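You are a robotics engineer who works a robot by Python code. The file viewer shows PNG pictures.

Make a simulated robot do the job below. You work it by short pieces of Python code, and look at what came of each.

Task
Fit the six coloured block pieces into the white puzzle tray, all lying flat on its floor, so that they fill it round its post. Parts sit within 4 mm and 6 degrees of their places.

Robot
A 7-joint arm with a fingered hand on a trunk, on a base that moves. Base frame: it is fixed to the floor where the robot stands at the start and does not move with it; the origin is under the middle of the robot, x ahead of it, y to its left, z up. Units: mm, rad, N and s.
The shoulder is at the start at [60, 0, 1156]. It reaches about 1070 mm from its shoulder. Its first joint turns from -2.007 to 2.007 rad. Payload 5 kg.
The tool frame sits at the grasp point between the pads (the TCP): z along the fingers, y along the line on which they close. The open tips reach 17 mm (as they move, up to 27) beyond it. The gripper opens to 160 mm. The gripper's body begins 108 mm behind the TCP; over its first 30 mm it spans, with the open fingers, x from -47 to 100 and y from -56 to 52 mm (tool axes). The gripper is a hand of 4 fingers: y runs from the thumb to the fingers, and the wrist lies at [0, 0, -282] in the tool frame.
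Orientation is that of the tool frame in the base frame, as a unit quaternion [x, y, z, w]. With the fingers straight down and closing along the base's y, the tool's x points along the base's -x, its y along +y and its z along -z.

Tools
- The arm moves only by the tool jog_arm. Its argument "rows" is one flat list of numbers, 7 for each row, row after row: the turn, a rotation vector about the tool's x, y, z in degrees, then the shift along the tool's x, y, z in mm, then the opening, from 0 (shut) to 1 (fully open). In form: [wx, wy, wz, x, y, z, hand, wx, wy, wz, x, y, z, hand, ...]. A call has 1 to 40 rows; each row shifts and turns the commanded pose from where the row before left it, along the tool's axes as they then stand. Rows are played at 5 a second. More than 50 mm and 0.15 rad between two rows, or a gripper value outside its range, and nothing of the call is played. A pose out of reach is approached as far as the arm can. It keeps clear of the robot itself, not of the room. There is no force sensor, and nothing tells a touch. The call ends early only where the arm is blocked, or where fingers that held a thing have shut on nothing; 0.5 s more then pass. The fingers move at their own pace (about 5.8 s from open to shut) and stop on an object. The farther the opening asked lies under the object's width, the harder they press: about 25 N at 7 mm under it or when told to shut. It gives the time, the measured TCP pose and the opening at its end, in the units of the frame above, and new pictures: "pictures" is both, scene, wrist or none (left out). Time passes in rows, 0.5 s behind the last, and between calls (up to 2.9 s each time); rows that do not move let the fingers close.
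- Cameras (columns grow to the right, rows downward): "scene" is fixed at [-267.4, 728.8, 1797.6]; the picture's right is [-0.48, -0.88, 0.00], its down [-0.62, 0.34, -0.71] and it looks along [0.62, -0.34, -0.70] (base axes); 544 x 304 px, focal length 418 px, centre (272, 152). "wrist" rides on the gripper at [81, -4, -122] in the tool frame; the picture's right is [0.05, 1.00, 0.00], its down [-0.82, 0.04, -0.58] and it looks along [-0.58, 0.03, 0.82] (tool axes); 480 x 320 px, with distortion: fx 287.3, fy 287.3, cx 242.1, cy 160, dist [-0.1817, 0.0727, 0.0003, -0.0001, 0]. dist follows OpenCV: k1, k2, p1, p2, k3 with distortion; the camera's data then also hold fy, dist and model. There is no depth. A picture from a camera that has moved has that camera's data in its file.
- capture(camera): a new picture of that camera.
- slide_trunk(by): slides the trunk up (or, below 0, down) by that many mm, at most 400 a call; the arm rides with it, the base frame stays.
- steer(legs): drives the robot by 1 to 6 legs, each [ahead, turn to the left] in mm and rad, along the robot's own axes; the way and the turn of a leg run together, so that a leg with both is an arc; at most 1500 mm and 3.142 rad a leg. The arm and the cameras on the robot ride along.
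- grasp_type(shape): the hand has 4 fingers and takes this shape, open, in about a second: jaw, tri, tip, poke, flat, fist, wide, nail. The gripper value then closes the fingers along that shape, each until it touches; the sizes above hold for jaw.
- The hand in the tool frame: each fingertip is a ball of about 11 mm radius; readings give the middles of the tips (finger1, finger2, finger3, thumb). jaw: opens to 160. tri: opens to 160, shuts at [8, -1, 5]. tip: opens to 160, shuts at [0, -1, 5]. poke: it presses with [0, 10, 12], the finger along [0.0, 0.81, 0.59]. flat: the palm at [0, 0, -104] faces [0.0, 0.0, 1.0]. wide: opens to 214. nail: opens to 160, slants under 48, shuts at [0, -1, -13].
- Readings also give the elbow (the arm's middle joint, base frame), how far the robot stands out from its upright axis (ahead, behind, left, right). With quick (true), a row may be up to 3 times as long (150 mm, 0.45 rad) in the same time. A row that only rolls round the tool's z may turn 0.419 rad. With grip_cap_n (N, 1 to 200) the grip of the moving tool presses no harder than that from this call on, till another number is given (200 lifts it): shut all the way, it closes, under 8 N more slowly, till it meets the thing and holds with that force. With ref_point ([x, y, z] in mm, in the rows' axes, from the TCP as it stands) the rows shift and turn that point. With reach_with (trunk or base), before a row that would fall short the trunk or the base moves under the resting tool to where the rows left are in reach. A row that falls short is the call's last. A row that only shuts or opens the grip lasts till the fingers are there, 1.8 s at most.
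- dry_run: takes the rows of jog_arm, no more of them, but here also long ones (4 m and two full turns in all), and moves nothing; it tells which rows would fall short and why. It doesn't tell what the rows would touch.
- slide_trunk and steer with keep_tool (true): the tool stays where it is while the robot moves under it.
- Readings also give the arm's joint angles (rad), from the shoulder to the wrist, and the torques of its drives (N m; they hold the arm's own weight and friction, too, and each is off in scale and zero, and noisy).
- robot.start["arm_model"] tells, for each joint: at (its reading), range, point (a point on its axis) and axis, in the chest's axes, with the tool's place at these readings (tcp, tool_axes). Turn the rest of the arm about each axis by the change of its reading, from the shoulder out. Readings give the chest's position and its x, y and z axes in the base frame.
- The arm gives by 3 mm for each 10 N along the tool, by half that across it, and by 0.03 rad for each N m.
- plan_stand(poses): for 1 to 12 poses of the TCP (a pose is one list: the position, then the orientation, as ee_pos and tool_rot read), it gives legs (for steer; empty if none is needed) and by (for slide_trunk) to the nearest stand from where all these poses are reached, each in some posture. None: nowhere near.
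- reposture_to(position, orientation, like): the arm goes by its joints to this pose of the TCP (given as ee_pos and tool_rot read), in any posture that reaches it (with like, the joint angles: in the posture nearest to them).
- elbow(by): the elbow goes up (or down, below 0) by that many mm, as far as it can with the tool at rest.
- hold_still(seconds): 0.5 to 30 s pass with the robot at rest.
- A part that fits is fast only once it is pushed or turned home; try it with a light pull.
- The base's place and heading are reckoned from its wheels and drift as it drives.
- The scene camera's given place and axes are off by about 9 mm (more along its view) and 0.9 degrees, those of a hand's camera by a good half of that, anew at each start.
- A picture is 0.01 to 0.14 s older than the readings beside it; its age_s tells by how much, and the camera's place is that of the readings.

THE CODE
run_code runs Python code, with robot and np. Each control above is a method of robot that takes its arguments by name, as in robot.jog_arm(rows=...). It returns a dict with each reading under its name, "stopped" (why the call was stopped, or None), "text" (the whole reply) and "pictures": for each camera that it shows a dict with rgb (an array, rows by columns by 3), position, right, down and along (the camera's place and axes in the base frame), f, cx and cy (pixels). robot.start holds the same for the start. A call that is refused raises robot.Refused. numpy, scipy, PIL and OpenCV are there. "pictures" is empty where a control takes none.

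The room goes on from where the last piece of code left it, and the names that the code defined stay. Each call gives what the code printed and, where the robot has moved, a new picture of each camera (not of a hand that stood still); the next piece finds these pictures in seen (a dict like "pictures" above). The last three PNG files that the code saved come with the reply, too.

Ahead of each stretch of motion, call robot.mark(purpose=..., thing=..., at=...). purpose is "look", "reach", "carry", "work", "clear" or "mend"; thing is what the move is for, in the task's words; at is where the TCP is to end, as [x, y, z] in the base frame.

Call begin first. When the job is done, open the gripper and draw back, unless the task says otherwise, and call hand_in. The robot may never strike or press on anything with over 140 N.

Request:
begin()

```text
The code runs in /workdir/runs/start0.
time_s: 0.0
ee_pos: [535.7, -104.3, 1078.1]
tool_rot: [0.0, 1.0, 0.0, 0.0]
opening: 159.8
shape: jaw
fingertips: [[29.9, 89.9, 6.8], [0.5, 89.8, 6.8], [-30.2, 89.7, 7.4], [0.3, -91.8, 4.2]]
joint angles: [0.243, 0.229, 0.03, 1.868, -0.347, 1.229, -2.119]
joint torques: [1.45, -17.79, -0.45, -11.04, -0.04, -0.1, -0.13]
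elbow: [182.8, -28.0, 1523.0]
trunk travel left (down, up): [-765.0, 225.0]
robot x, y, heading: [-0.2, 3.2, 0.001]
stands out: [599.0, 302.0, 345.0, 345.0]
chest position: [-0.7, 0.0, 1155.5]
chest axes: [[1.0, 0.0, 0.0], [0.0, 1.0, 0.0], [0.0, 0.0, 1.0]]
at 0 s; pictures: scene, wrist
```

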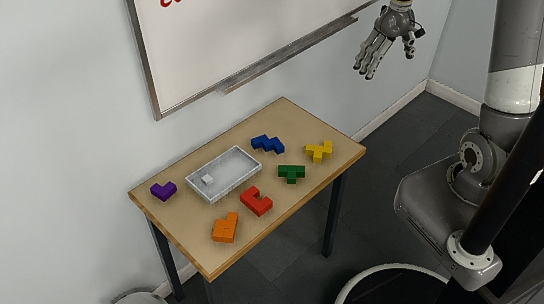

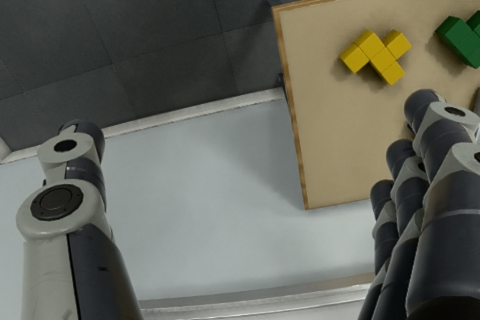

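```python
from PIL import Image
import cv2, json
s=robot.start
print({k:(v if k not in('pictures','text') else None) for k,v in s.items()})
for c,p in s['pictures'].items():
    print(c,{k:v for k,v in p.items() if k!='rgb'})
im=s['pictures']['scene']['rgb']
Image.fromarray(im[85:290,120:380]).resize((1300,1025),Image.BICUBIC).save('a.png')
Image.fromarray(s['pictures']['wrist']['rgb']).resize((1440,960),Image.BICUBIC).save('b.png')
```

```text
{'stopped': None, 'text': None, 'time_s': 0.0, 'ee_pos': [535.7, -104.3, 1078.1], 'tool_rot': [0.0, 1.0, 0.0, 0.0], 'opening': 159.8, 'shape': 'jaw', 'fingertips': [[29.9, 89.9, 6.8], [0.5, 89.8, 6.8], [-30.2, 89.7, 7.4], [0.3, -91.8, 4.2]], 'joint angles': [0.243, 0.229, 0.03, 1.868, -0.347, 1.229, -2.119], 'joint torques': [1.45, -17.79, -0.45, -11.04, -0.04, -0.1, -0.13], 'elbow': [182.8, -28.0, 1523.0], 'trunk travel left (down, up)': [-765.0, 225.0], 'robot x, y, heading': [-0.2, 3.2, 0.001], 'stands out': [599.0, 302.0, 345.0, 345.0], 'chest position': [-0.7, 0.0, 1155.5], 'chest axes': [[1.0, 0.0, 0.0], [0.0, 1.0, 0.0], [0.0, 0.0, 1.0]], 'pictures': None, 'arm_model': {'at': [0.2419, 0.22899, 0.03002, 1.8675, -0.34715, 1.22854, -2.11866], 'range': [[-1.95477, 1.95477], [-0.31416, 2.70526], [-2.56563, 2.56563], [0.03491, 2.56563], [-2.86234, 2.86234], [-2.86234, 2.86234], [-3.00197, 3.00197]], 'point': [[60.0, 0.0, -99.9], [59.9, 0.0, 0.1], [85.5, -6.3, 113.1], [182.8, -29.1, 367.9], [308.6, -56.1, 339.0], [534.9, -104.0, 204.9], [534.9, -104.0, 134.9]], 'axis': [[0.0, 0.0, -1.0], [0.2395, 0.9709, 0.0], [0.2203, -0.0544, 0.9739], [0.211, 0.9775, 0.0069], [0.8463, -0.1792, -0.5016], [0.451, 0.7392, -0.5002], [0.0002, -0.0001, -1.0]], 'slides': [False, False, False, False, False, False, False], 'tcp': [534.9, -104.0, -76.8],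 'tool_axes': [[-1.0, -0.0001, -0.0002], [-0.0001, 1.0, -0.0001], [0.0002, -0.0001, -1.0]]}}
scene {'position': array([-267.4,  728.8, 1797.6]), 'right': array([-0.4816, -0.8764,  0.    ]), 'down': array([-0.6175,  0.3393, -0.7096]), 'along': array([ 0.6219, -0.3417, -0.7046]), 'f': 417.6, 'cx': 272.0, 'cy': 152.0, 'age_s': 0.039}
wrist {'position': array([ 453.5, -108.3, 1200.5]), 'right': array([-0.0511,  0.9987, -0.002 ]), 'down': array([0.8153, 0.0429, 0.5774]), 'along': array([ 0.5768,  0.0278, -0.8164]), 'f': 287.3, 'cx': 242.1, 'cy': 160.0, 'fy': 287.3, 'dist': array([-1.817e-01,  7.270e-02,  3.000e-04, -1.000e-04,  0.000e+00]), 'model': 'radial', 'age_s': 0.035}
at 0 s; pictures: a.png, b.png
```

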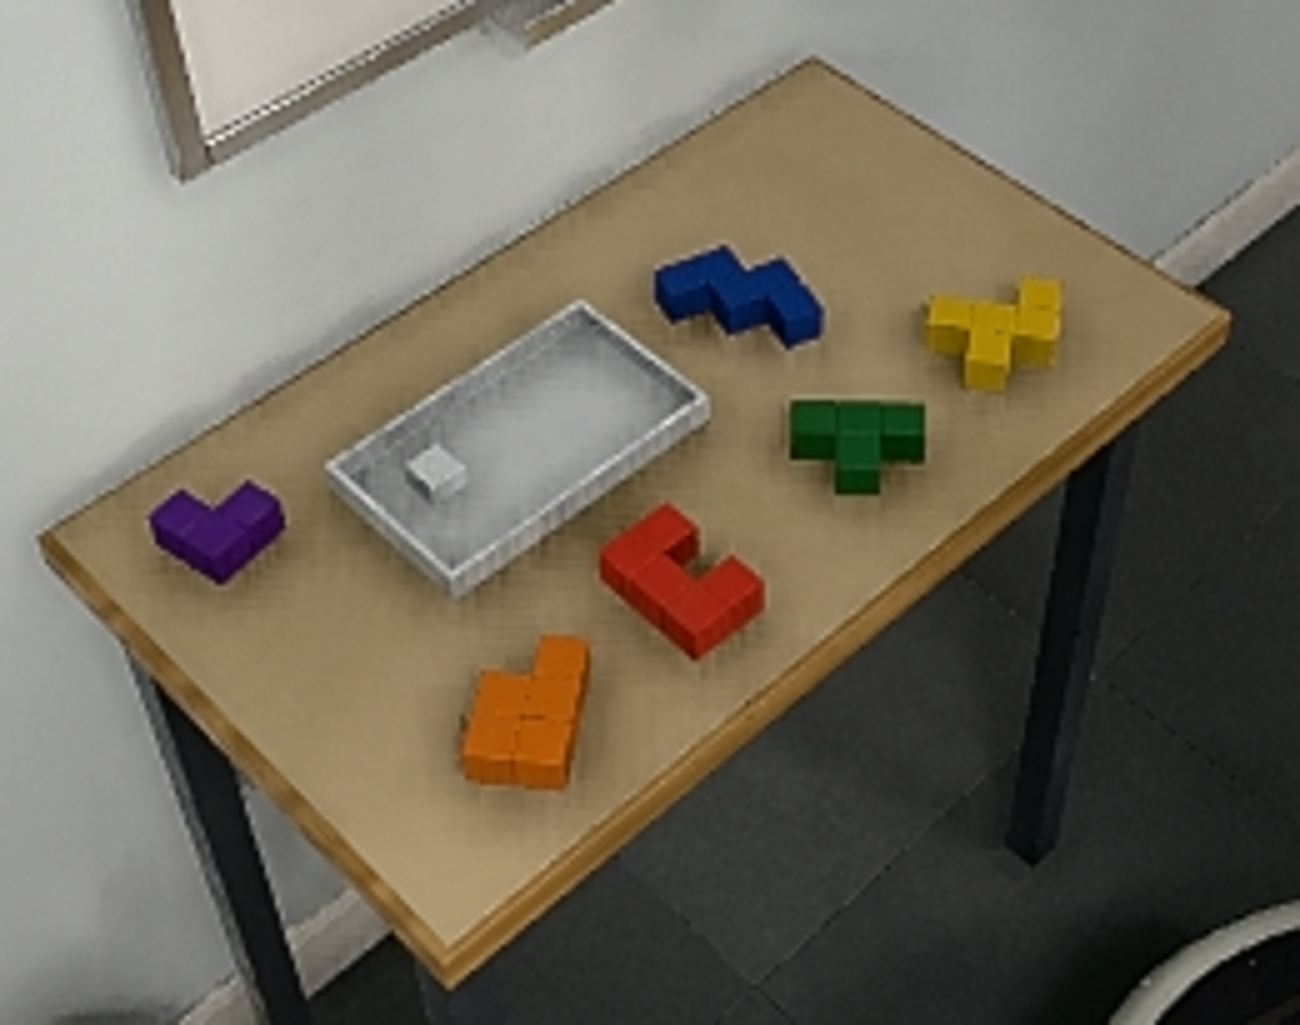

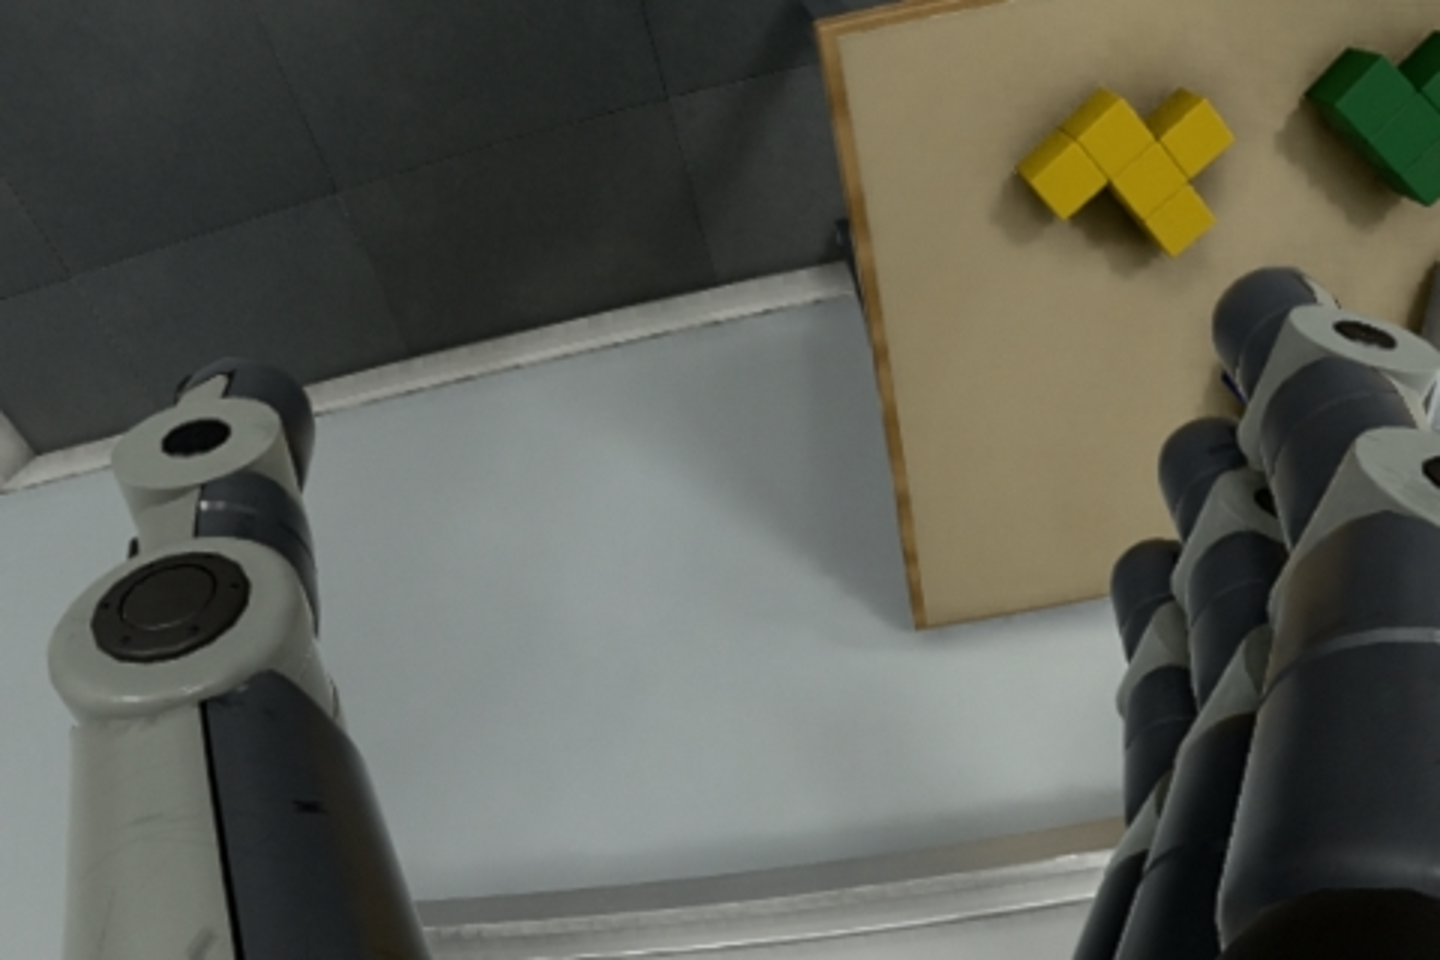

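```python
from scipy.spatial.transform import Rotation as Ro
from scipy.optimize import least_squares
np.set_printoptions(precision=2,suppress=True,linewidth=160)
def camR(p): return np.array([p['right'],p['down'],p['along']]).T
def Kd(p):
    K=np.array([[p['f'],0,p['cx']],[0,p.get('fy',p['f']),p['cy']],[0,0,1.]])
    return K,np.array(p.get('dist',np.zeros(5)),float)
def ray(p,uv):
    K,d=Kd(p); uv=np.array(uv,float).reshape(-1,1,2)
    n=cv2.undistortPointsIter(uv,K,d,None,None,(cv2.TERM_CRITERIA_COUNT|cv2.TERM_CRITERIA_EPS,50,1e-9)).reshape(-1,2)
    r=np.c_[n,np.ones(len(n))]@camR(p).T
    return r/np.linalg.norm(r,axis=1)[:,None]
def proj(p,X):
    K,d=Kd(p); X=np.array(X,float).reshape(-1,3)
    c=(X-p['position'])@camR(p); x=c[:,0]/c[:,2]; y=c[:,1]/c[:,2]; r2=x*x+y*y
    k=1+d[0]*r2+d[1]*r2*r2
    xd=x*k+2*d[2]*x*y+d[3]*(r2+2*x*x); yd=y*k+d[2]*(r2+2*y*y)+2*d[3]*x*y
    return np.c_[K[0,0]*xd+K[0,2],K[1,1]*yd+K[1,2]]
def onz(p,uv,z):
    r=ray(p,uv); t=(z-p['position'][2])/r[:,2]; return p['position']+r*t[:,None]
def tri(obs):
    A=np.zeros((3,3));b=np.zeros(3)
    for p,uv in obs:
        r=ray(p,uv)[0]; M=np.eye(3)-np.outer(r,r); A+=M; b+=M@p['position']
    X=np.linalg.solve(A,b)
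    return X,[proj(p,X)[0]-uv for p,uv in obs]
S0=s['pictures']['scene'];W0=s['pictures']['wrist']
sc=lambda u,v:np.array([120+u/5-.5,85+v/5-.5]); wc=lambda u,v:np.array([u/3-.5,v/3-.5])
for a,b in [((1229,315),(817,22)),((815,58),(917,630)),((1061,279),(1019,171)),((1022,279),(1062,219)),((931,296),(1174,257)),((966,360),(1235,138))]:
    print(tri([(S0,sc(*a)),(W0,wc(*b))]))
def topview(p,z,x0,x1,y0,y1,k=2):
    # image: up=+x, left=+y
    xs=x1-(np.arange(int((x1-x0)*k))+.5)/k; ys=y1-(np.arange(int((y1-y0)*k))+.5)/k
    X,Y=np.meshgrid(xs,ys,indexing='ij')
    uv=proj(p,np.c_[X.ravel(),Y.ravel(),np.full(X.size,z)]).astype(np.float32)
    return cv2.remap(p['rgb'],uv[:,0].reshape(X.shape),uv[:,1].reshape(X.shape),cv2.INTER_CUBIC)
```

```text
(array([496.2 , -65.71, 774.93]), [array([0.23, 0.11]), array([0.33, 0.6 ])])
(array([881.56,  46.47, 777.12]), [array([0.69, 1.56]), array([0.26, 3.23])])
(array([555.29,  35.15, 802.5 ]), [array([1.28, 0.97]), array([1.46, 3.71])])
(array([573.09,  59.49, 801.93]), [array([0.35, 0.33]), array([0.37, 1.11])])
(array([587.89, 124.05, 801.72]), [array([0.54, 0.57]), array([0.51, 1.74])])
(array([525.82, 135.95, 800.99]), [array([0.39, 0.35]), array([0.38, 1.2 ])])
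at 0 s; pictures: none, as the robot has not moved
```

```python
def grid(im,x0,x1,y0,y1,k,step=50):
    im=im.copy()
    for x in range(int(np.ceil(x0/step))*step,int(x1),step):
        r=int((x1-x)*k); cv2.line(im,(0,r),(12,r),(255,255,255),1); cv2.putText(im,str(x),(14,r+4),0,.4,(255,255,255))
        for y in range(int(np.ceil(y0/step))*step,int(y1),step):
            cv2.circle(im,(int((y1-y)*k),r),1,(0,255,255),-1)
    for y in range(int(np.ceil(y0/step))*step,int(y1),step):
        c=int((y1-y)*k); cv2.line(im,(c,0),(c,12),(255,255,255),1); cv2.putText(im,str(y),(c-10,24),0,.4,(255,255,255))
    return im
ims=[robot.capture(camera='scene')['pictures']['scene']['rgb'].astype(float) for i in range(6)]
print(np.std(ims,axis=0).mean())
S0m=dict(S0); S0m['rgb']=np.mean(ims,axis=0).round().astype(np.uint8)
Image.fromarray(grid(topview(S0m,801,280,920,-100,740,1.7),280,920,-100,740,1.7)).save('a.png')
```

```text
0.6820598510000372
at 0 s; pictures: a.png
```

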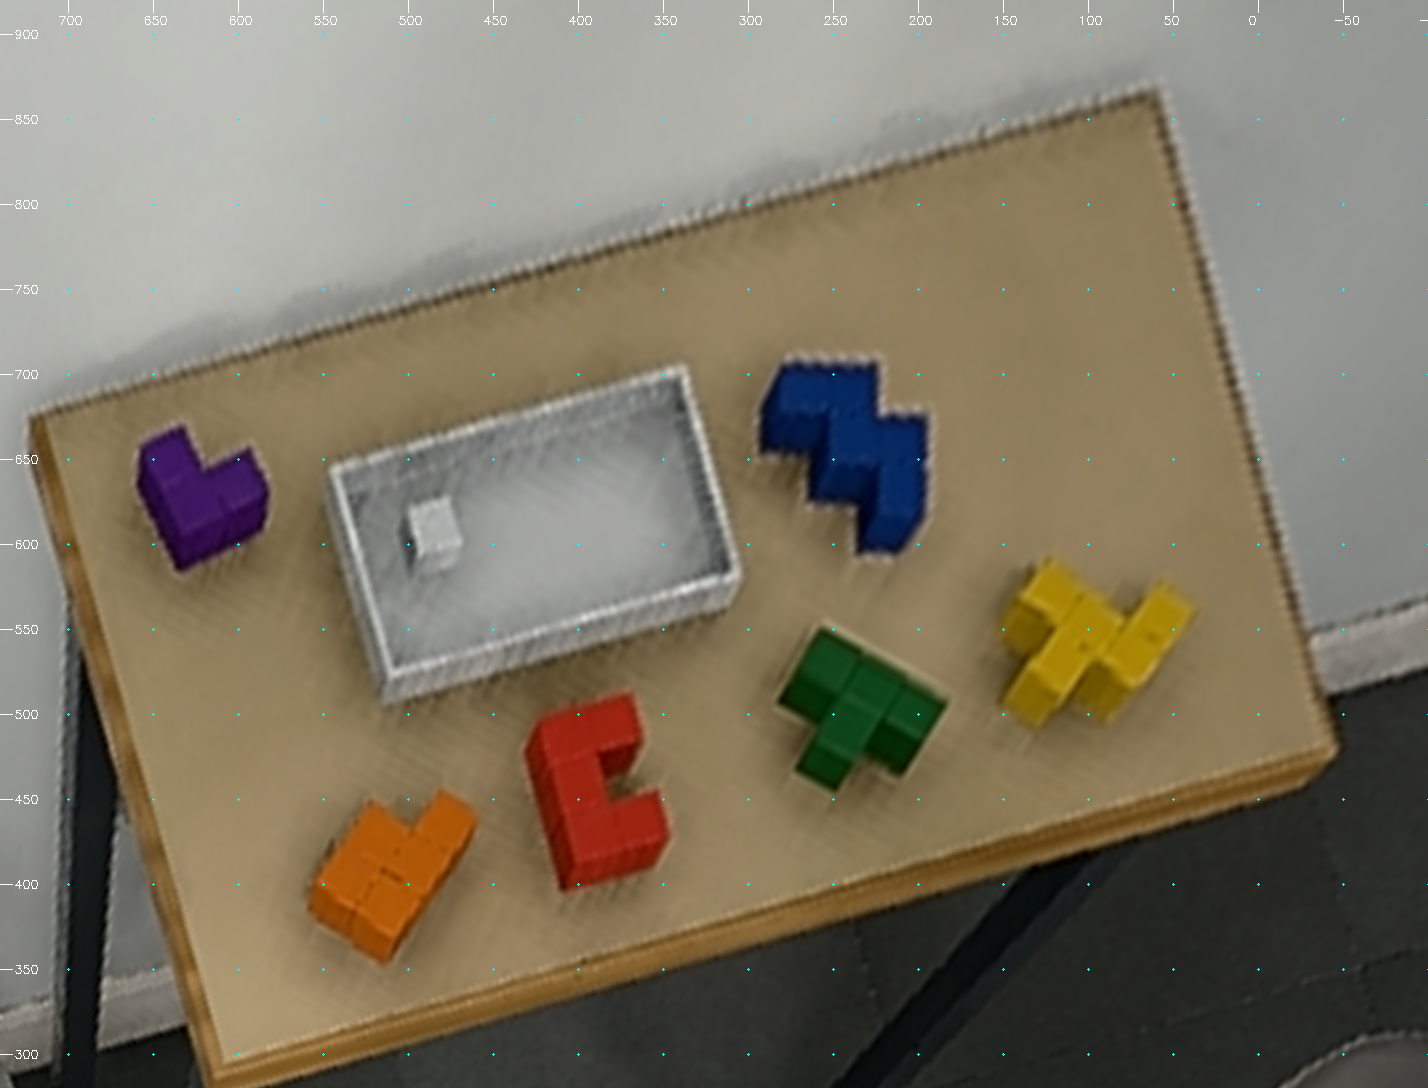

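```python
shapes={'purple':['X.','XX'],'orange':['.X','XX','XX'],'red':['XX','X.','XX'],'green':['XXX','.X.'],'yellow':['..X','XXX','.X.'],'blue':['XX.','.XX','..X']}
# cells as (u right, v up), right-handed seen from above
cells={n:[(c,-r) for r,row in enumerate(sh) for c,ch in enumerate(row) if ch=='X'] for n,sh in shapes.items()}
def rotc(cs,k):
    for _ in range(k%4): cs=[(-v,u) for u,v in cs]
    return cs
def solve(post,flip=False):
    free={(u,v) for u in range(7) for v in range(4)}-{post}
    out=[]
    def rec(free,left,acc):
        if not left: out.append(dict(acc));return
        t=min(free)
        for n in left:
            sn=set()
            for f in ([1,-1] if flip else [1]):
              for k in range(4):
                cs=rotc([(u*f,v) for u,v in cells[n]],k); m=min(cs)
                o=(t[0]-m[0],t[1]-m[1]); pl=frozenset((u+o[0],v+o[1]) for u,v in cs)
                if pl in sn: continue
                sn.add(pl)
                if pl<=free: rec(free-pl,[x for x in left if x!=n],acc+[(n,(k,o,pl,f))])
    rec(free,list(cells),[]); return out
def show(so):
    for v in range(3,-1,-1):
        print(' '.join(next((n[0].upper() for n in so if (u,v) in so[n][2]),'#') for u in range(7)))
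    print({n:(so[n][0],so[n][1],so[n][3]) for n in so})
sols=solve((1,2))
for so in sols: show(so)
print('with flips',len(solve((1,2),True)))
```

```text
R R R G G G B
R # R Y G B B
O O Y Y B B P
O O O Y Y P P
{'orange': (3, (2, 1), 1), 'red': (3, (2, 3), 1), 'yellow': (3, (4, 2), 1), 'green': (0, (3, 3), 1), 'blue': (3, (6, 3), 1), 'purple': (1, (5, 0), 1)}
with flips 1
at 0 s; pictures: none, as the robot has not moved
```

```python
nrm=np.array([.961,.276,0]);tan=np.array([-.276,.961,0])
print('wall foot',onz(W0,[wc(310,388),wc(845,263)],0)@nrm, onz(S0,[[360,140],[425,91]],0)@nrm)
def onn(p,uv,n):
    r=ray(p,uv); t=(n-p['position']@nrm)/(r@nrm); X=p['position']+r*t[:,None]; return np.c_[X@tan,X[:,2]]
for n in (800,820,840,860,880):
    print(n,'ledge',onn(S0,[[225,94],[358,18]],n).ravel(),'board',onn(S0,[[156,120]],n).ravel(),'wrist',onn(W0,[wc(430,930),wc(1110,850),wc(700,950),wc(1100,878)],n).ravel())
Image.fromarray(S0m['rgb']).resize((1632,912),Image.BICUBIC).save('a.png')
def Rdown(yaw):  # yaw 0: tool x = -base x, tool y=+base y
    return Ro.from_euler('z',yaw,degrees=True)*Ro.from_quat([0,1,0,0])
pts=[(630,625),(410,510),(460,390),(515,230),(550,95),(670,230),(600,520),(640,330)]
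poses=[[x,y,795]+list(Rdown(15).as_quat()) for x,y in pts]
r=robot.plan_stand(poses=poses);print(r['text'])
print(onz(S0,[[327,257],[180,303]],0)@np.c_[nrm,tan])
```

```text
wall foot [892.24 889.08] [914.16 895.86]
800 ledge [ 132.18 1002.18 -555.   1010.56] board [ 378.37 1042.94] wrist [-483.84  989.22 -135.62  989.38 -334.93 1011.1  -144.42 1002.41]
820 ledge [ 117.18  983.59 -586.07  992.16] board [ 369.12 1025.3 ] wrist [-496.76  978.5  -130.87  978.66 -340.3  1001.49 -140.11  992.35]
840 ledge [ 102.18  965.   -617.13  973.77] board [ 359.87 1007.66] wrist [-509.69  967.78 -126.12  967.95 -345.66  991.88 -135.81  982.3 ]
860 ledge [  87.17  946.41 -648.19  955.38] board [350.62 990.03] wrist [-522.61  957.06 -121.37  957.23 -351.02  982.26 -131.5   972.24]
880 ledge [  72.17  927.82 -679.25  936.98] board [341.37 972.39] wrist [-535.53  946.33 -116.62  946.52 -356.39  972.65 -127.2   962.19]
legs: [[0.0, 0.785], [212.1, 0.0], [0.0, -0.785]]
by: 0.0
[[ 524.08 -179.77]
 [ 837.9   467.04]]
at 0 s; pictures: scene, wrist, a.png
```

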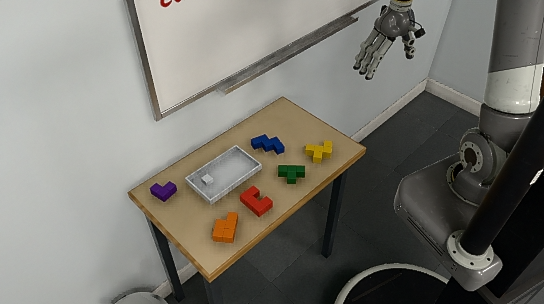

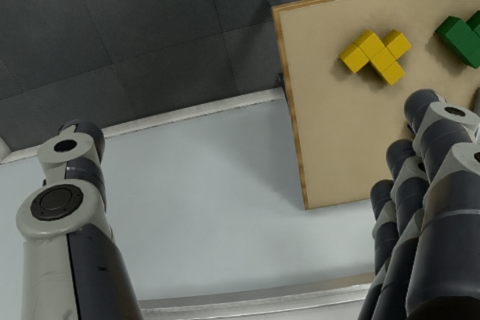

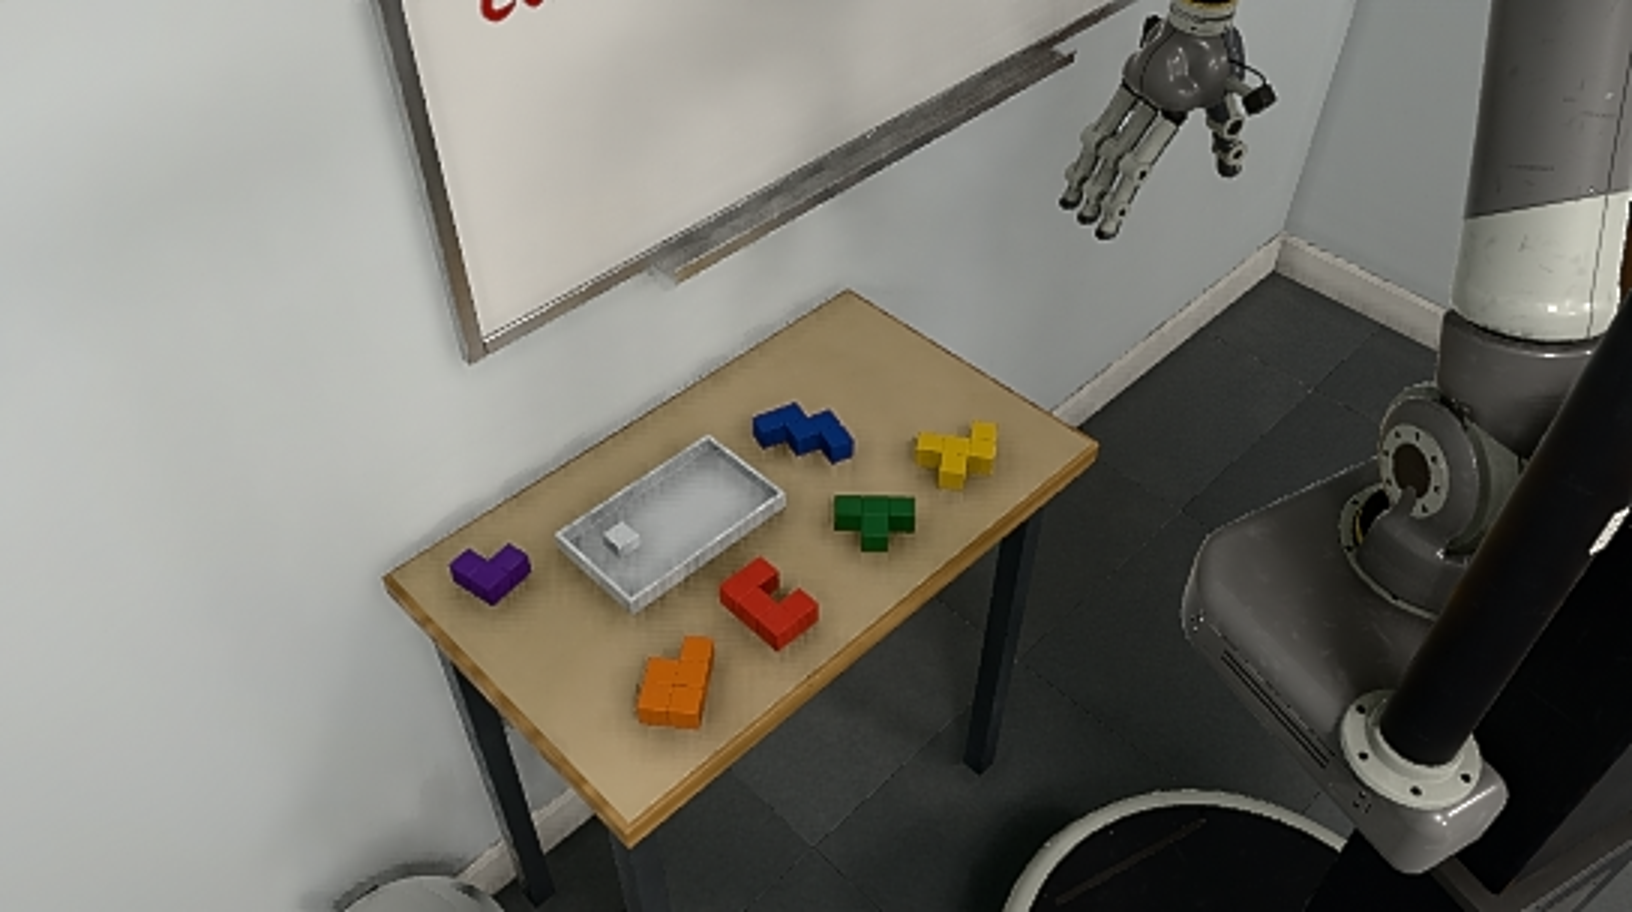

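```python
for z in (980,1020,1050):
    print(z,onz(S0,np.array([[1210,535],[1370,462],[1505,790],[1420,860]])/3,z)[:,:2].round().tolist())
for z in (200,300): print(z,onz(S0,np.array([[1010,905],[1080,815],[1190,790],[1310,815]])/3,z)[:,:2].round().tolist())
print([m for m in dir(robot) if not m.startswith('_')])
```

```text
980 [[203.0, 79.0], [201.0, -111.0], [-91.0, 58.0], [-100.0, 155.0]]
1020 [[180.0, 110.0], [178.0, -70.0], [-100.0, 91.0], [-109.0, 183.0]]
1050 [[163.0, 134.0], [161.0, -40.0], [-106.0, 115.0], [-115.0, 204.0]]
200 [[276.0, 136.0], [337.0, -26.0], [293.0, -188.0], [181.0, -309.0]]
300 [[242.0, 173.0], [299.0, 21.0], [258.0, -131.0], [153.0, -244.0]]
['Refused', 'start']
at 0 s; pictures: none, as the robot has not moved
```

```python
LOG=[]
def rec(r,tag):
    global cur
    cur=r; LOG.append((tag,r))
    print(tag,'|',r['stopped'],r['ee_pos'],'rv',(Ro.from_quat(r['tool_rot'])*Ro.from_quat([0,1,0,0]).inv()).as_euler('zyx',degrees=True),'open',r['opening'],'\n  tips',r['fingertips'],'\n  q',r['joint angles'],'t',r['time_s'],'base',r['robot x, y, heading'],r['chest position'])
    return r
robot.mark(purpose='reach',thing='red block piece',at=[515,440,1078])
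r=rec(robot.steer(legs=[[145,0.95]]),'drive')
print({k:v for k,v in r['pictures']['scene'].items() if k!='rgb'})
r=rec(robot.grasp_type(shape='tip'),'tip')
V=[]
def snap(tag,n=3):
    rs=[robot.capture(camera='wrist') for i in range(n)]
    p=dict(rs[-1]['pictures']['wrist']); p['rgb']=np.mean([x['pictures']['wrist']['rgb'] for x in rs],axis=0).round().astype(np.uint8)
    p['tag']=tag; p['read']=cur; p['cap']={k:v for k,v in rs[-1].items() if k!='pictures'}; V.append(p); return p
def big(p,name='a.png',k=3): Image.fromarray(p['rgb']).resize((p['rgb'].shape[1]*k,p['rgb'].shape[0]*k),Image.BICUBIC).save(name)
p=snap('v0');big(p);print(p['cap'])
```

```text
drive | None [516.7, 441.0, 1078.9] rv [54.92  0.   -0.  ] open 159.8 
  tips [[30.3, 90.0, 6.2], [-1.1, 89.9, 5.2], [-30.1, 90.3, 5.6], [0.3, -91.8, 4.2]] 
  q [0.243, 0.23, 0.03, 1.868, -0.347, 1.229, -2.119] t 2.9 base [119.6, 58.4, 0.959] [123.6, 62.0, 1155.3]
{'position': array([-267.4,  728.8, 1797.6]), 'right': array([-0.48, -0.88,  0.  ]), 'down': array([-0.62,  0.34, -0.71]), 'along': array([ 0.62, -0.34, -0.7 ]), 'f': 417.6, 'cx': 272.0, 'cy': 152.0, 'age_s': 0.024}
tip | None [516.6, 441.4, 1078.8] rv [54.92  0.   -0.  ] open 159.8 
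  tips [[30.6, 121.0, -11.5], [-1.1, 89.9, 5.2], [-30.1, 121.9, -11.7], [0.0, -92.6, 4.4]] 
  q [0.243, 0.23, 0.03, 1.868, -0.347, 1.227, -2.119] t 3.8 base [119.6, 58.3, 0.959] [123.5, 62.4, 1155.2]
{'stopped': None, 'text': 'taken', 'taken': ''}
at 4 s; pictures: scene, wrist, a.png
```

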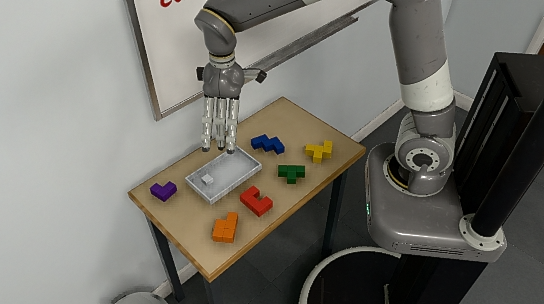

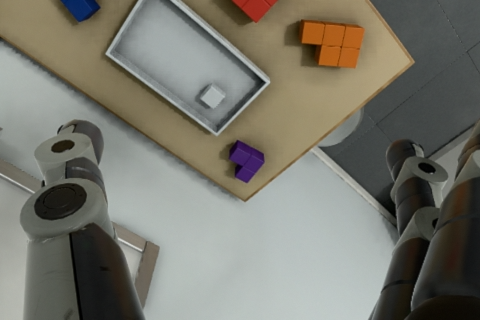

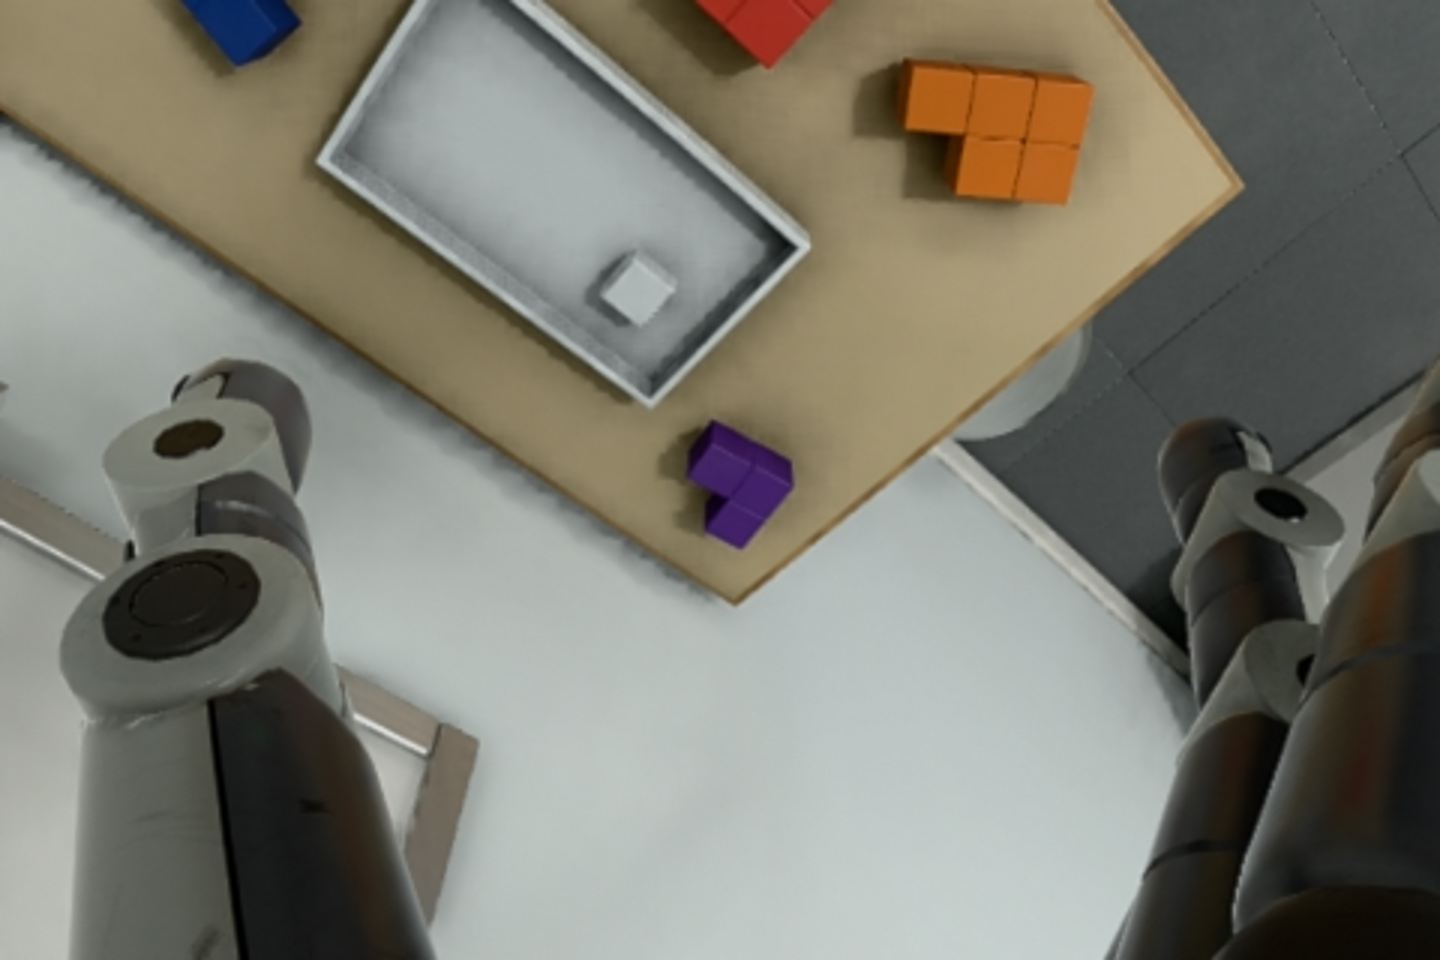

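```python
W1=V[0]
P={}
for n,a,b in [('tabFL',(40,538),(736,605)),('tabNL',(447,962),(1244,186)),('trFL',(326,467),(650,407)),('trFR',(582,299),(316,161)),('trNL',(455,577),(811,244)),('or1',(588,638),(906,58)),('or2',(568,762),(1094,83)),('or3',(464,757),(1068,204)),('or4',(543,635),(904,129)),('pu1',(183,489),(741,549))]:
    X,e=tri([(S0,sc(*a)),(W1,wc(*b))]);P[n]=X;print(n,X,e, onz(W1,wc(*b),801 if n[:3]!='tab' else 775))
def crop(p,u0,v0,u1,v1,k,name):
    Image.fromarray(p['rgb'][v0:v1,u0:u1]).resize(((u1-u0)*k,(v1-v0)*k),Image.BICUBIC).save(name)
crop(W1,95,0,280,145,8,'a.png');crop(W1,285,5,375,80,12,'b.png');crop(S0m,180,135,280,220,14,'c.png')
```

```text
tabFL [687.91 719.09 778.09] [array([1.18, 1.24]), array([-0.96,  2.44])] [[684.13 716.83 775.  ]]
tabNL [304.88 610.11 771.85] [array([-0.92, -0.19]), array([ 0.36, -1.62])] [[307.3  610.62 775.  ]]
trFL [632.85 546.29 809.67] [array([0.63, 0.46]), array([-0.38,  1.5 ])] [[634.16 548.2  801.  ]]
trFR [669.88 352.09 838.42] [array([-0.39, -0.11]), array([ 0.04, -1.03])] [[691.08 351.04 801.  ]]
trNL [515.2  510.89 809.46] [array([-0.25, -0.08]), array([ 0.12, -0.53])] [[516.56 514.53 801.  ]]
or1 [438.21 459.33 805.37] [array([-0.29, -0.03]), array([ 0.07, -0.65])] [[438.22 461.01 801.  ]]
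or2 [367.5  508.38 805.4 ] [array([-1.31, -0.18]), array([ 0.4 , -2.84])] [[368.12 513.17 801.  ]]
or3 [398.97 556.73 804.14] [array([-0.85, -0.22]), array([ 0.32, -1.72])] [[399.67 560.37 801.  ]]
or4 [452.08 483.87 808.59] [array([-0.94, -0.19]), array([ 0.24, -2.11])] [[453.16 488.46 801.  ]]
pu1 [631.38 634.06 837.92] [array([0.65, 0.62]), array([-0.54,  1.54])] [[644.51 658.13 801.  ]]
at 4 s; pictures: a.png, b.png, c.png
```

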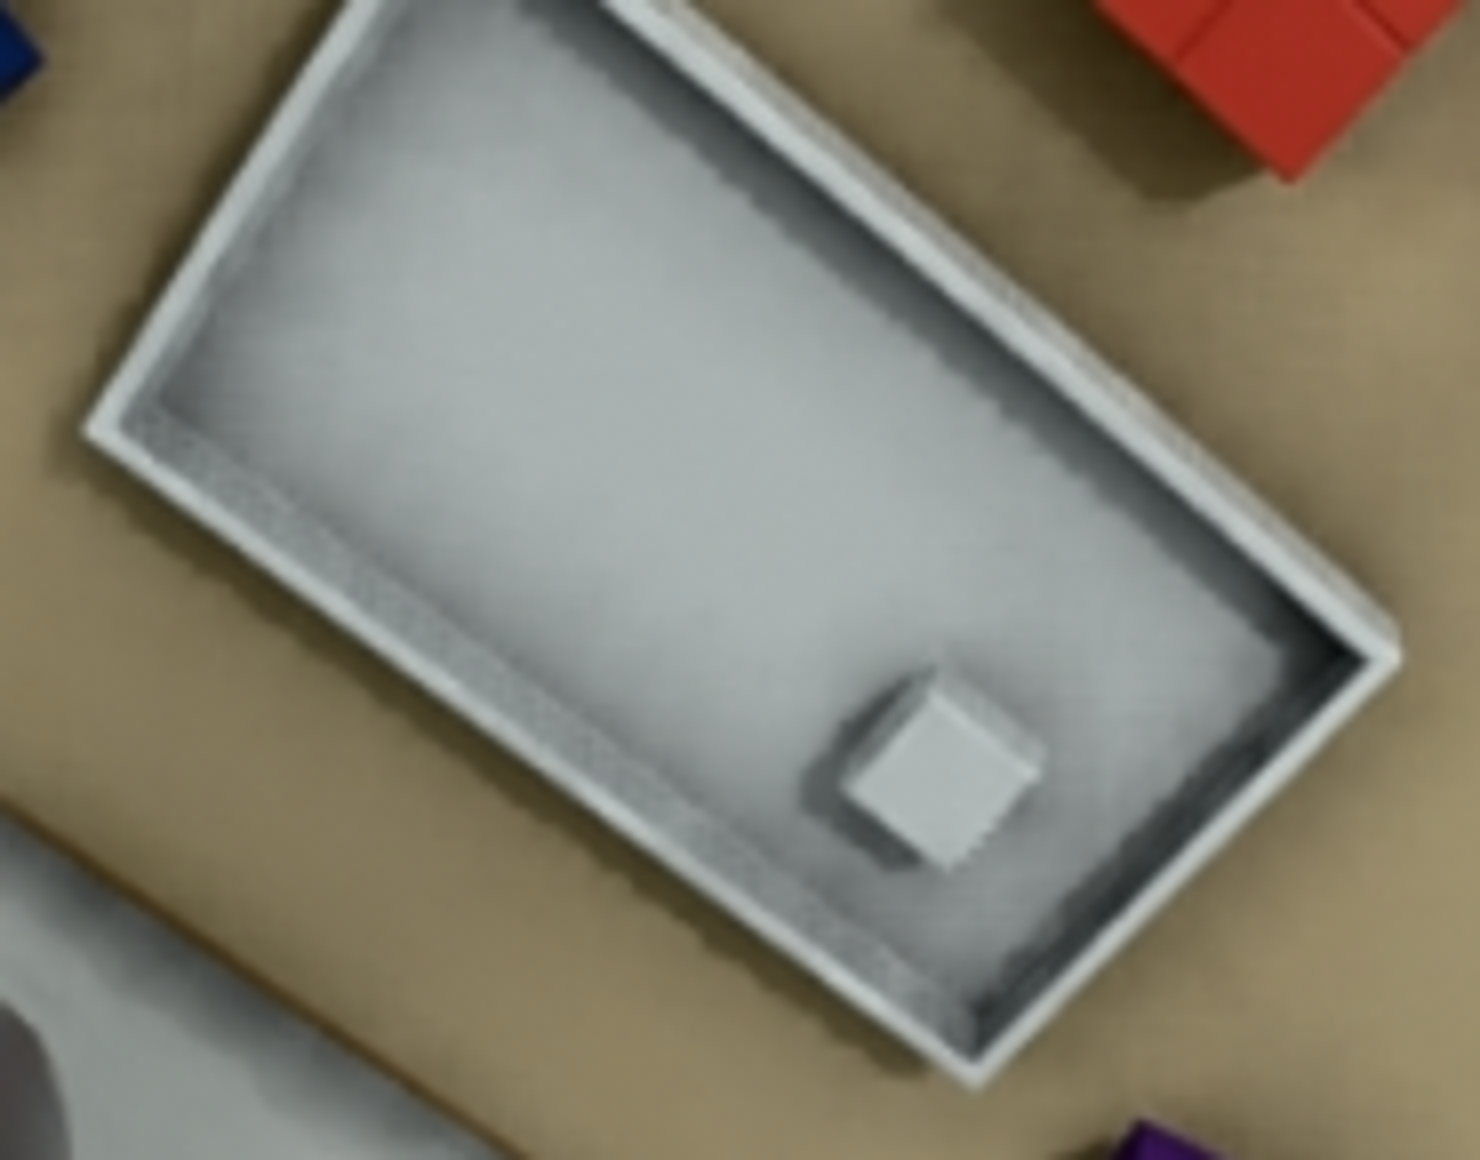

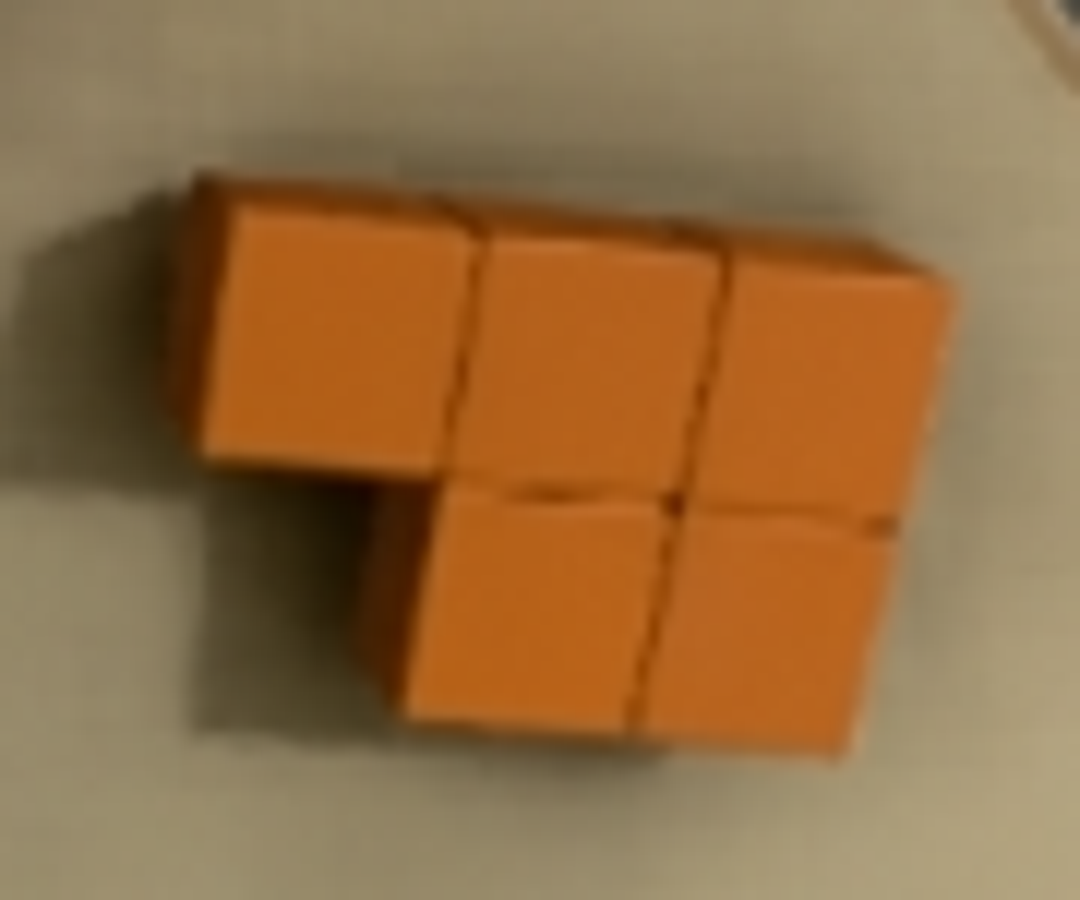

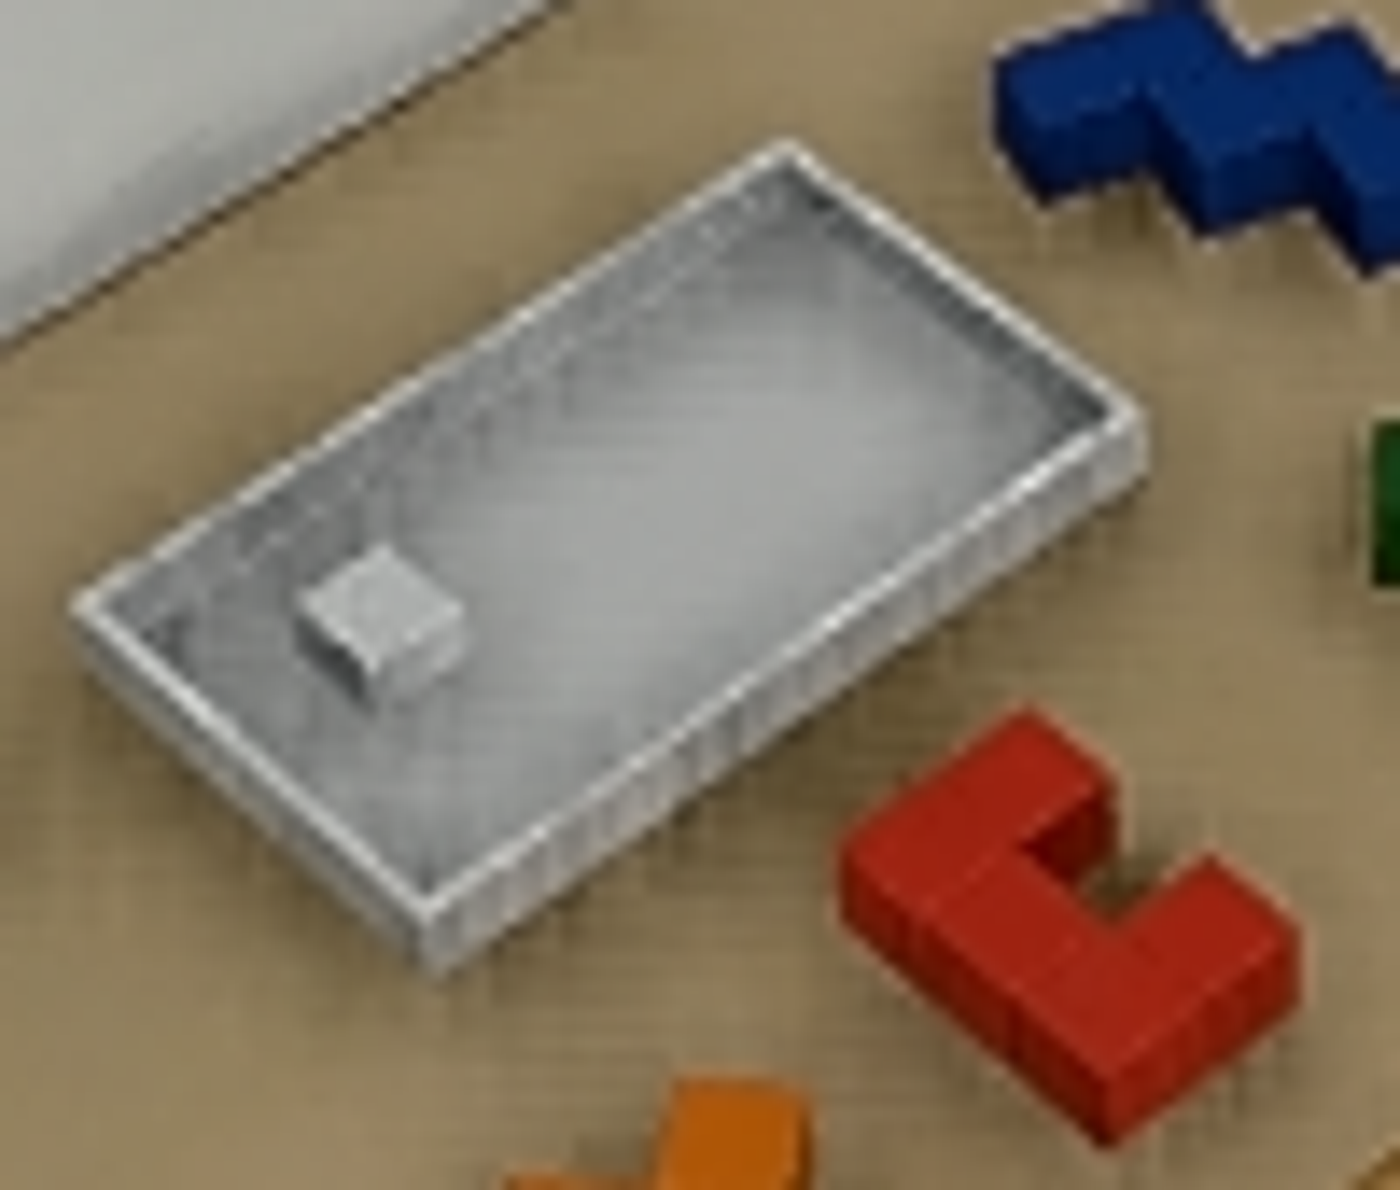

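```python
# ---------- parametrised model ----------
PAR={'zt':np.array([765.]),'c':np.array([29.]),'g':np.array([0.7]),'h':np.array([27.]),
     'tray':np.array([612.,425.,-74.]),'tdim':np.array([1.,5.,24.,4.,12.5,22.]), # margin, wall, wall top, floor, post half, post top
     'scene':np.zeros(6),'mount':np.zeros(6),'table':np.array([590.,325.,-74.,350.,200.])}
PRI={'scene':(np.zeros(6),np.array([9,9,14,.7,.7,.7])),'mount':(np.zeros(6),np.array([4,4,6,.5,.5,.5]))}
cen={n:np.mean(cells[n],axis=0) for n in cells}
for n,v in dict(purple=(632,622,-72),orange=(416,507,-123),red=(462,387,-76),green=(507,230,-123.5),yellow=(553,97,-130),blue=(670,230,-91)).items(): PAR[n]=np.array(v,float)
def Rz(a):
    a=np.radians(a);return np.array([[np.cos(a),-np.sin(a),0],[np.sin(a),np.cos(a),0],[0,0,1.]])
def rv(w): return cv2.Rodrigues(np.radians(np.array(w,float)))[0]
def camc(p,P=None):
    P=P or PAR; q=dict(p); R=camR(p); pos=np.array(p['position'],float)
    U,_,Vt=np.linalg.svd(R);R=U@Vt
    d=P['mount'] if 'dist' in p else P['scene']
    pos=pos+R@d[:3]; R=R@rv(d[3:])
    k='e_'+p.get('tag','')
    if k in P: pos=pos+P[k][:3]; R=rv(P[k][3:])@R
    q.update(position=pos,right=R[:,0],down=R[:,1],along=R[:,2]); return q
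def outline(cs):
    cs=set(cs);E={}
    for u,v in cs:
        if (u,v-1) not in cs:E[(u-.5,v-.5)]=(u+.5,v-.5)
        if (u+1,v) not in cs:E[(u+.5,v-.5)]=(u+.5,v+.5)
        if (u,v+1) not in cs:E[(u+.5,v+.5)]=(u-.5,v+.5)
        if (u-1,v) not in cs:E[(u-.5,v+.5)]=(u-.5,v-.5)
    a=min(E);L=[a]
    while E[L[-1]]!=a:L.append(E[L[-1]])
    L=np.array(L);out=[];ins=[]
    for i in range(len(L)):
        d0=L[i]-L[i-1];d1=L[(i+1)%len(L)]-L[i]
        if abs(d0@d1)<.5: out.append(L[i]);ins.append(np.array([-d0[1],d0[0]])+np.array([-d1[1],d1[0]]))
    return np.array(out),np.array(ins)
OUT={n:outline(cells[n]) for n in cells}
def poly(n,P): o,i=OUT[n]; return (o-cen[n])*P['c'][0]+i*P['g'][0]
sq=np.array([[-1,-1],[1,-1],[1,1],[-1,1.]])
def pose(key,P):
    v=P[key]
    if len(v)==6: return rv([v[4],v[5],0])@Rz(v[2]),np.array([v[0],v[1],v[3]])
    return Rz(v[2]),np.array([v[0],v[1],P['zt'][0]+(P['tdim'][3] if ':in' in key else 0)])
def prisms(key,P):
    n=key.split(':')[0]
    if n=='tray':
        c=P['c'][0];m,w,hw,hf,ph,pt=P['tdim'];I=np.array([3.5*c+m,2*c+m])
        return [(sq*(I+w),0,hw),((sq*I)[::-1],hf,hw),(sq*ph+np.array([-2*c,.5*c]),hf,pt)]
    if n=='table': return [(sq*P[key][3:5],-25,0)]
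    return [(poly(n,P),0,P['h'][0])]
def verts(key,P=None):
    P=P or PAR;R,t=pose(key,P);o=[]
    for pl,z0,z1 in prisms(key,P):
        o+= [np.c_[pl,np.full(len(pl),z1)],np.c_[pl,np.full(len(pl),z0)]]
    return np.vstack(o)@R.T+t
def pack(keys): return np.concatenate([PAR[k] for k in keys])
def unpack(x,keys):
    P=dict(PAR);i=0
    for k in keys: n=len(PAR[k]);P[k]=x[i:i+n];i+=n
    return P
def priors(P,keys): return np.concatenate([np.zeros(0)]+[(P[k]-PRI[k][0])/PRI[k][1] for k in keys if k in PRI])
W0['tag']='w0';S0m['tag']='s0'
PAR['e_w0']=np.zeros(6);PRI['e_w0']=(np.zeros(6),np.array([4,4,.5,.05,.05,.5]))
PRI['tdim']=(PAR['tdim'].copy(),np.array([1,1,4,2,2,4.]));PRI['g']=(np.array([.7]),np.array([.7]))
a8=lambda u,v:np.array([95+u/8-.5,v/8-.5]);b12=lambda u,v:np.array([285+u/12-.5,5+v/12-.5]);c14=lambda u,v:np.array([180+u/14-.5,135+v/14-.5])
man=[]
def add(p,key,uvs,top=True,z=None):
    Vx=verts(key)
    for uv in uvs:
        zz=Vx[:,2].max() if top else Vx[:,2].min()
        X=onz(p,uv,zz+9)[0];idx=np.arange(len(Vx)) if key!='tray' else np.arange(8)
        idx=idx[abs(Vx[idx,2]-zz)<1]
        man.append((p,key,idx[np.argmin(np.linalg.norm(Vx[idx,:2]-X[:2],axis=1))],uv))
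add(S0m,'table',[sc(1229,315),sc(815,58),sc(40,538),sc(447,962)]);add(W0,'table',[wc(817,22),wc(917,630)]);add(W1,'table',[wc(736,605),wc(1244,186)])
add(S0m,'tray',[c14(70,603),c14(787,140),c14(1148,411),c14(428,927)]);add(W1,'tray',[a8(80,433),a8(975,1090),a8(1405,657)])
add(S0m,'tray',[c14(438,975),c14(1146,460)],False)
add(S0m,'orange',[sc(588,638),sc(568,762),sc(464,757),sc(543,635)]);add(W1,'orange',[b12(237,207),b12(958,280),b12(845,760),b12(405,718),b12(202,458)])
add(S0m,'orange',[sc(568,788),sc(466,781)],False)
add(S0m,'red',[c14(1028,705),c14(838,850),c14(1108,1087),c14(1303,932),c14(1213,855)]);add(S0m,'red',[c14(1108,1150)],False);add(W1,'red',[a8(1292,186)])
add(S0m,'yellow',[sc(1061,279),sc(1022,279),sc(931,296),sc(966,360)]);add(W0,'yellow',[wc(1019,171),wc(1062,219),wc(1174,257),wc(1235,138)])
add(S0m,'purple',[sc(183,489),sc(249,480),sc(151,513)]);add(W1,'purple',[wc(741,549),wc(793,484)])
keys=['zt','c','g','h','tray','tdim','scene','mount','table','orange','red','yellow','purple','e_w0']
def res(x):
    P=unpack(x,keys);C={id(p):camc(p,P) for p in (S0m,W0,W1)};VV={k:verts(k,P) for k in set(m[1] for m in man)}
    return np.r_[np.concatenate([(proj(C[id(p)],VV[k][i])[0]-uv)/.4 for p,k,i,uv in man]),priors(P,keys)]
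o=least_squares(res,pack(keys),loss='soft_l1');PAR.update(unpack(o.x,keys));sd=unpack(np.sqrt(np.diag(np.linalg.inv(o.jac.T@o.jac))),keys)
for k in keys:print(k,PAR[k],'+-',sd[k])
print((o.fun[:2*len(man)]*.4).round(1))
```

```text
zt [754.34] +- [9.86]
c [29.9] +- [0.41]
g [0.58] +- [0.29]
h [28.22] +- [1.32]
tray [613.09 433.96 -73.56] +- [6.19 5.2  0.42]
tdim [ 0.76  4.76 22.81  4.   12.5  22.  ] +- [0.81 0.81 1.65 2.   2.   4.  ]
scene [-9.62  6.71 -6.61 -0.47  0.13 -0.36] +- [ 7.94  7.25 10.27  0.24  0.35  0.32]
mount [-0.22 -1.47 -4.01 -0.05 -0.07 -0.34] +- [3.65 3.99 7.01 0.26 0.37 0.34]
table [595.15 334.75 -73.83 355.94 207.17] +- [6.08 4.73 0.39 4.14 2.63]
orange [ 408.59  517.34 -124.55] +- [4.44 5.12 0.52]
red [456.9  397.04 -74.65] +- [4.65 4.44 0.76]
yellow [ 546.53  101.24 -129.29] +- [5.8  4.43 0.77]
purple [632.51 632.93 -63.22] +- [6.59 6.84 1.03]
e_w0 [ 0.44  1.25 -0.32 -0.01  0.01 -0.32] +- [3.43 3.85 0.63 0.05 0.05 0.21]
[ 0.6 -0.2  0.  -0.   0.2 -0.4  0.2 -0.5  0.3  0.2 -0.2 -0.2  0.1  0.5  0.5  0.1 -0.1  0.2 -0.2 -0.1 -0.1 -0.1 -0.1 -0.2 -0.  -0.1  0.   0.1 -0.3 -0.2 -0.1
  0.9  0.1  1.   0.4  0.1 -0.6  0.5 -0.1 -0.4 -0.1 -0.1 -0.3  0.3  0.2  0.1  0.4 -0.3 -0.3 -0.1 -0.2 -0.1 -0.   0.7  0.4  0.2  0.3  0.  -0.2 -0.3 -0.1 -0.6
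  0.  -0.2 -0.  -0.   0.   0.5  0.2 -0.   0.1  0.8 -0.2 -0.3  0.  -0.2 -0.5  0.   2.9  2.7 -0.  -0.3 -1.  -0.2 -0.2 -0.2  0.1 -0.2  0.3 -0.2 -0.2  0.7  0.1
 -0.1 -0.1  0.2]
at 4 s; pictures: none, as the robot has not moved
```

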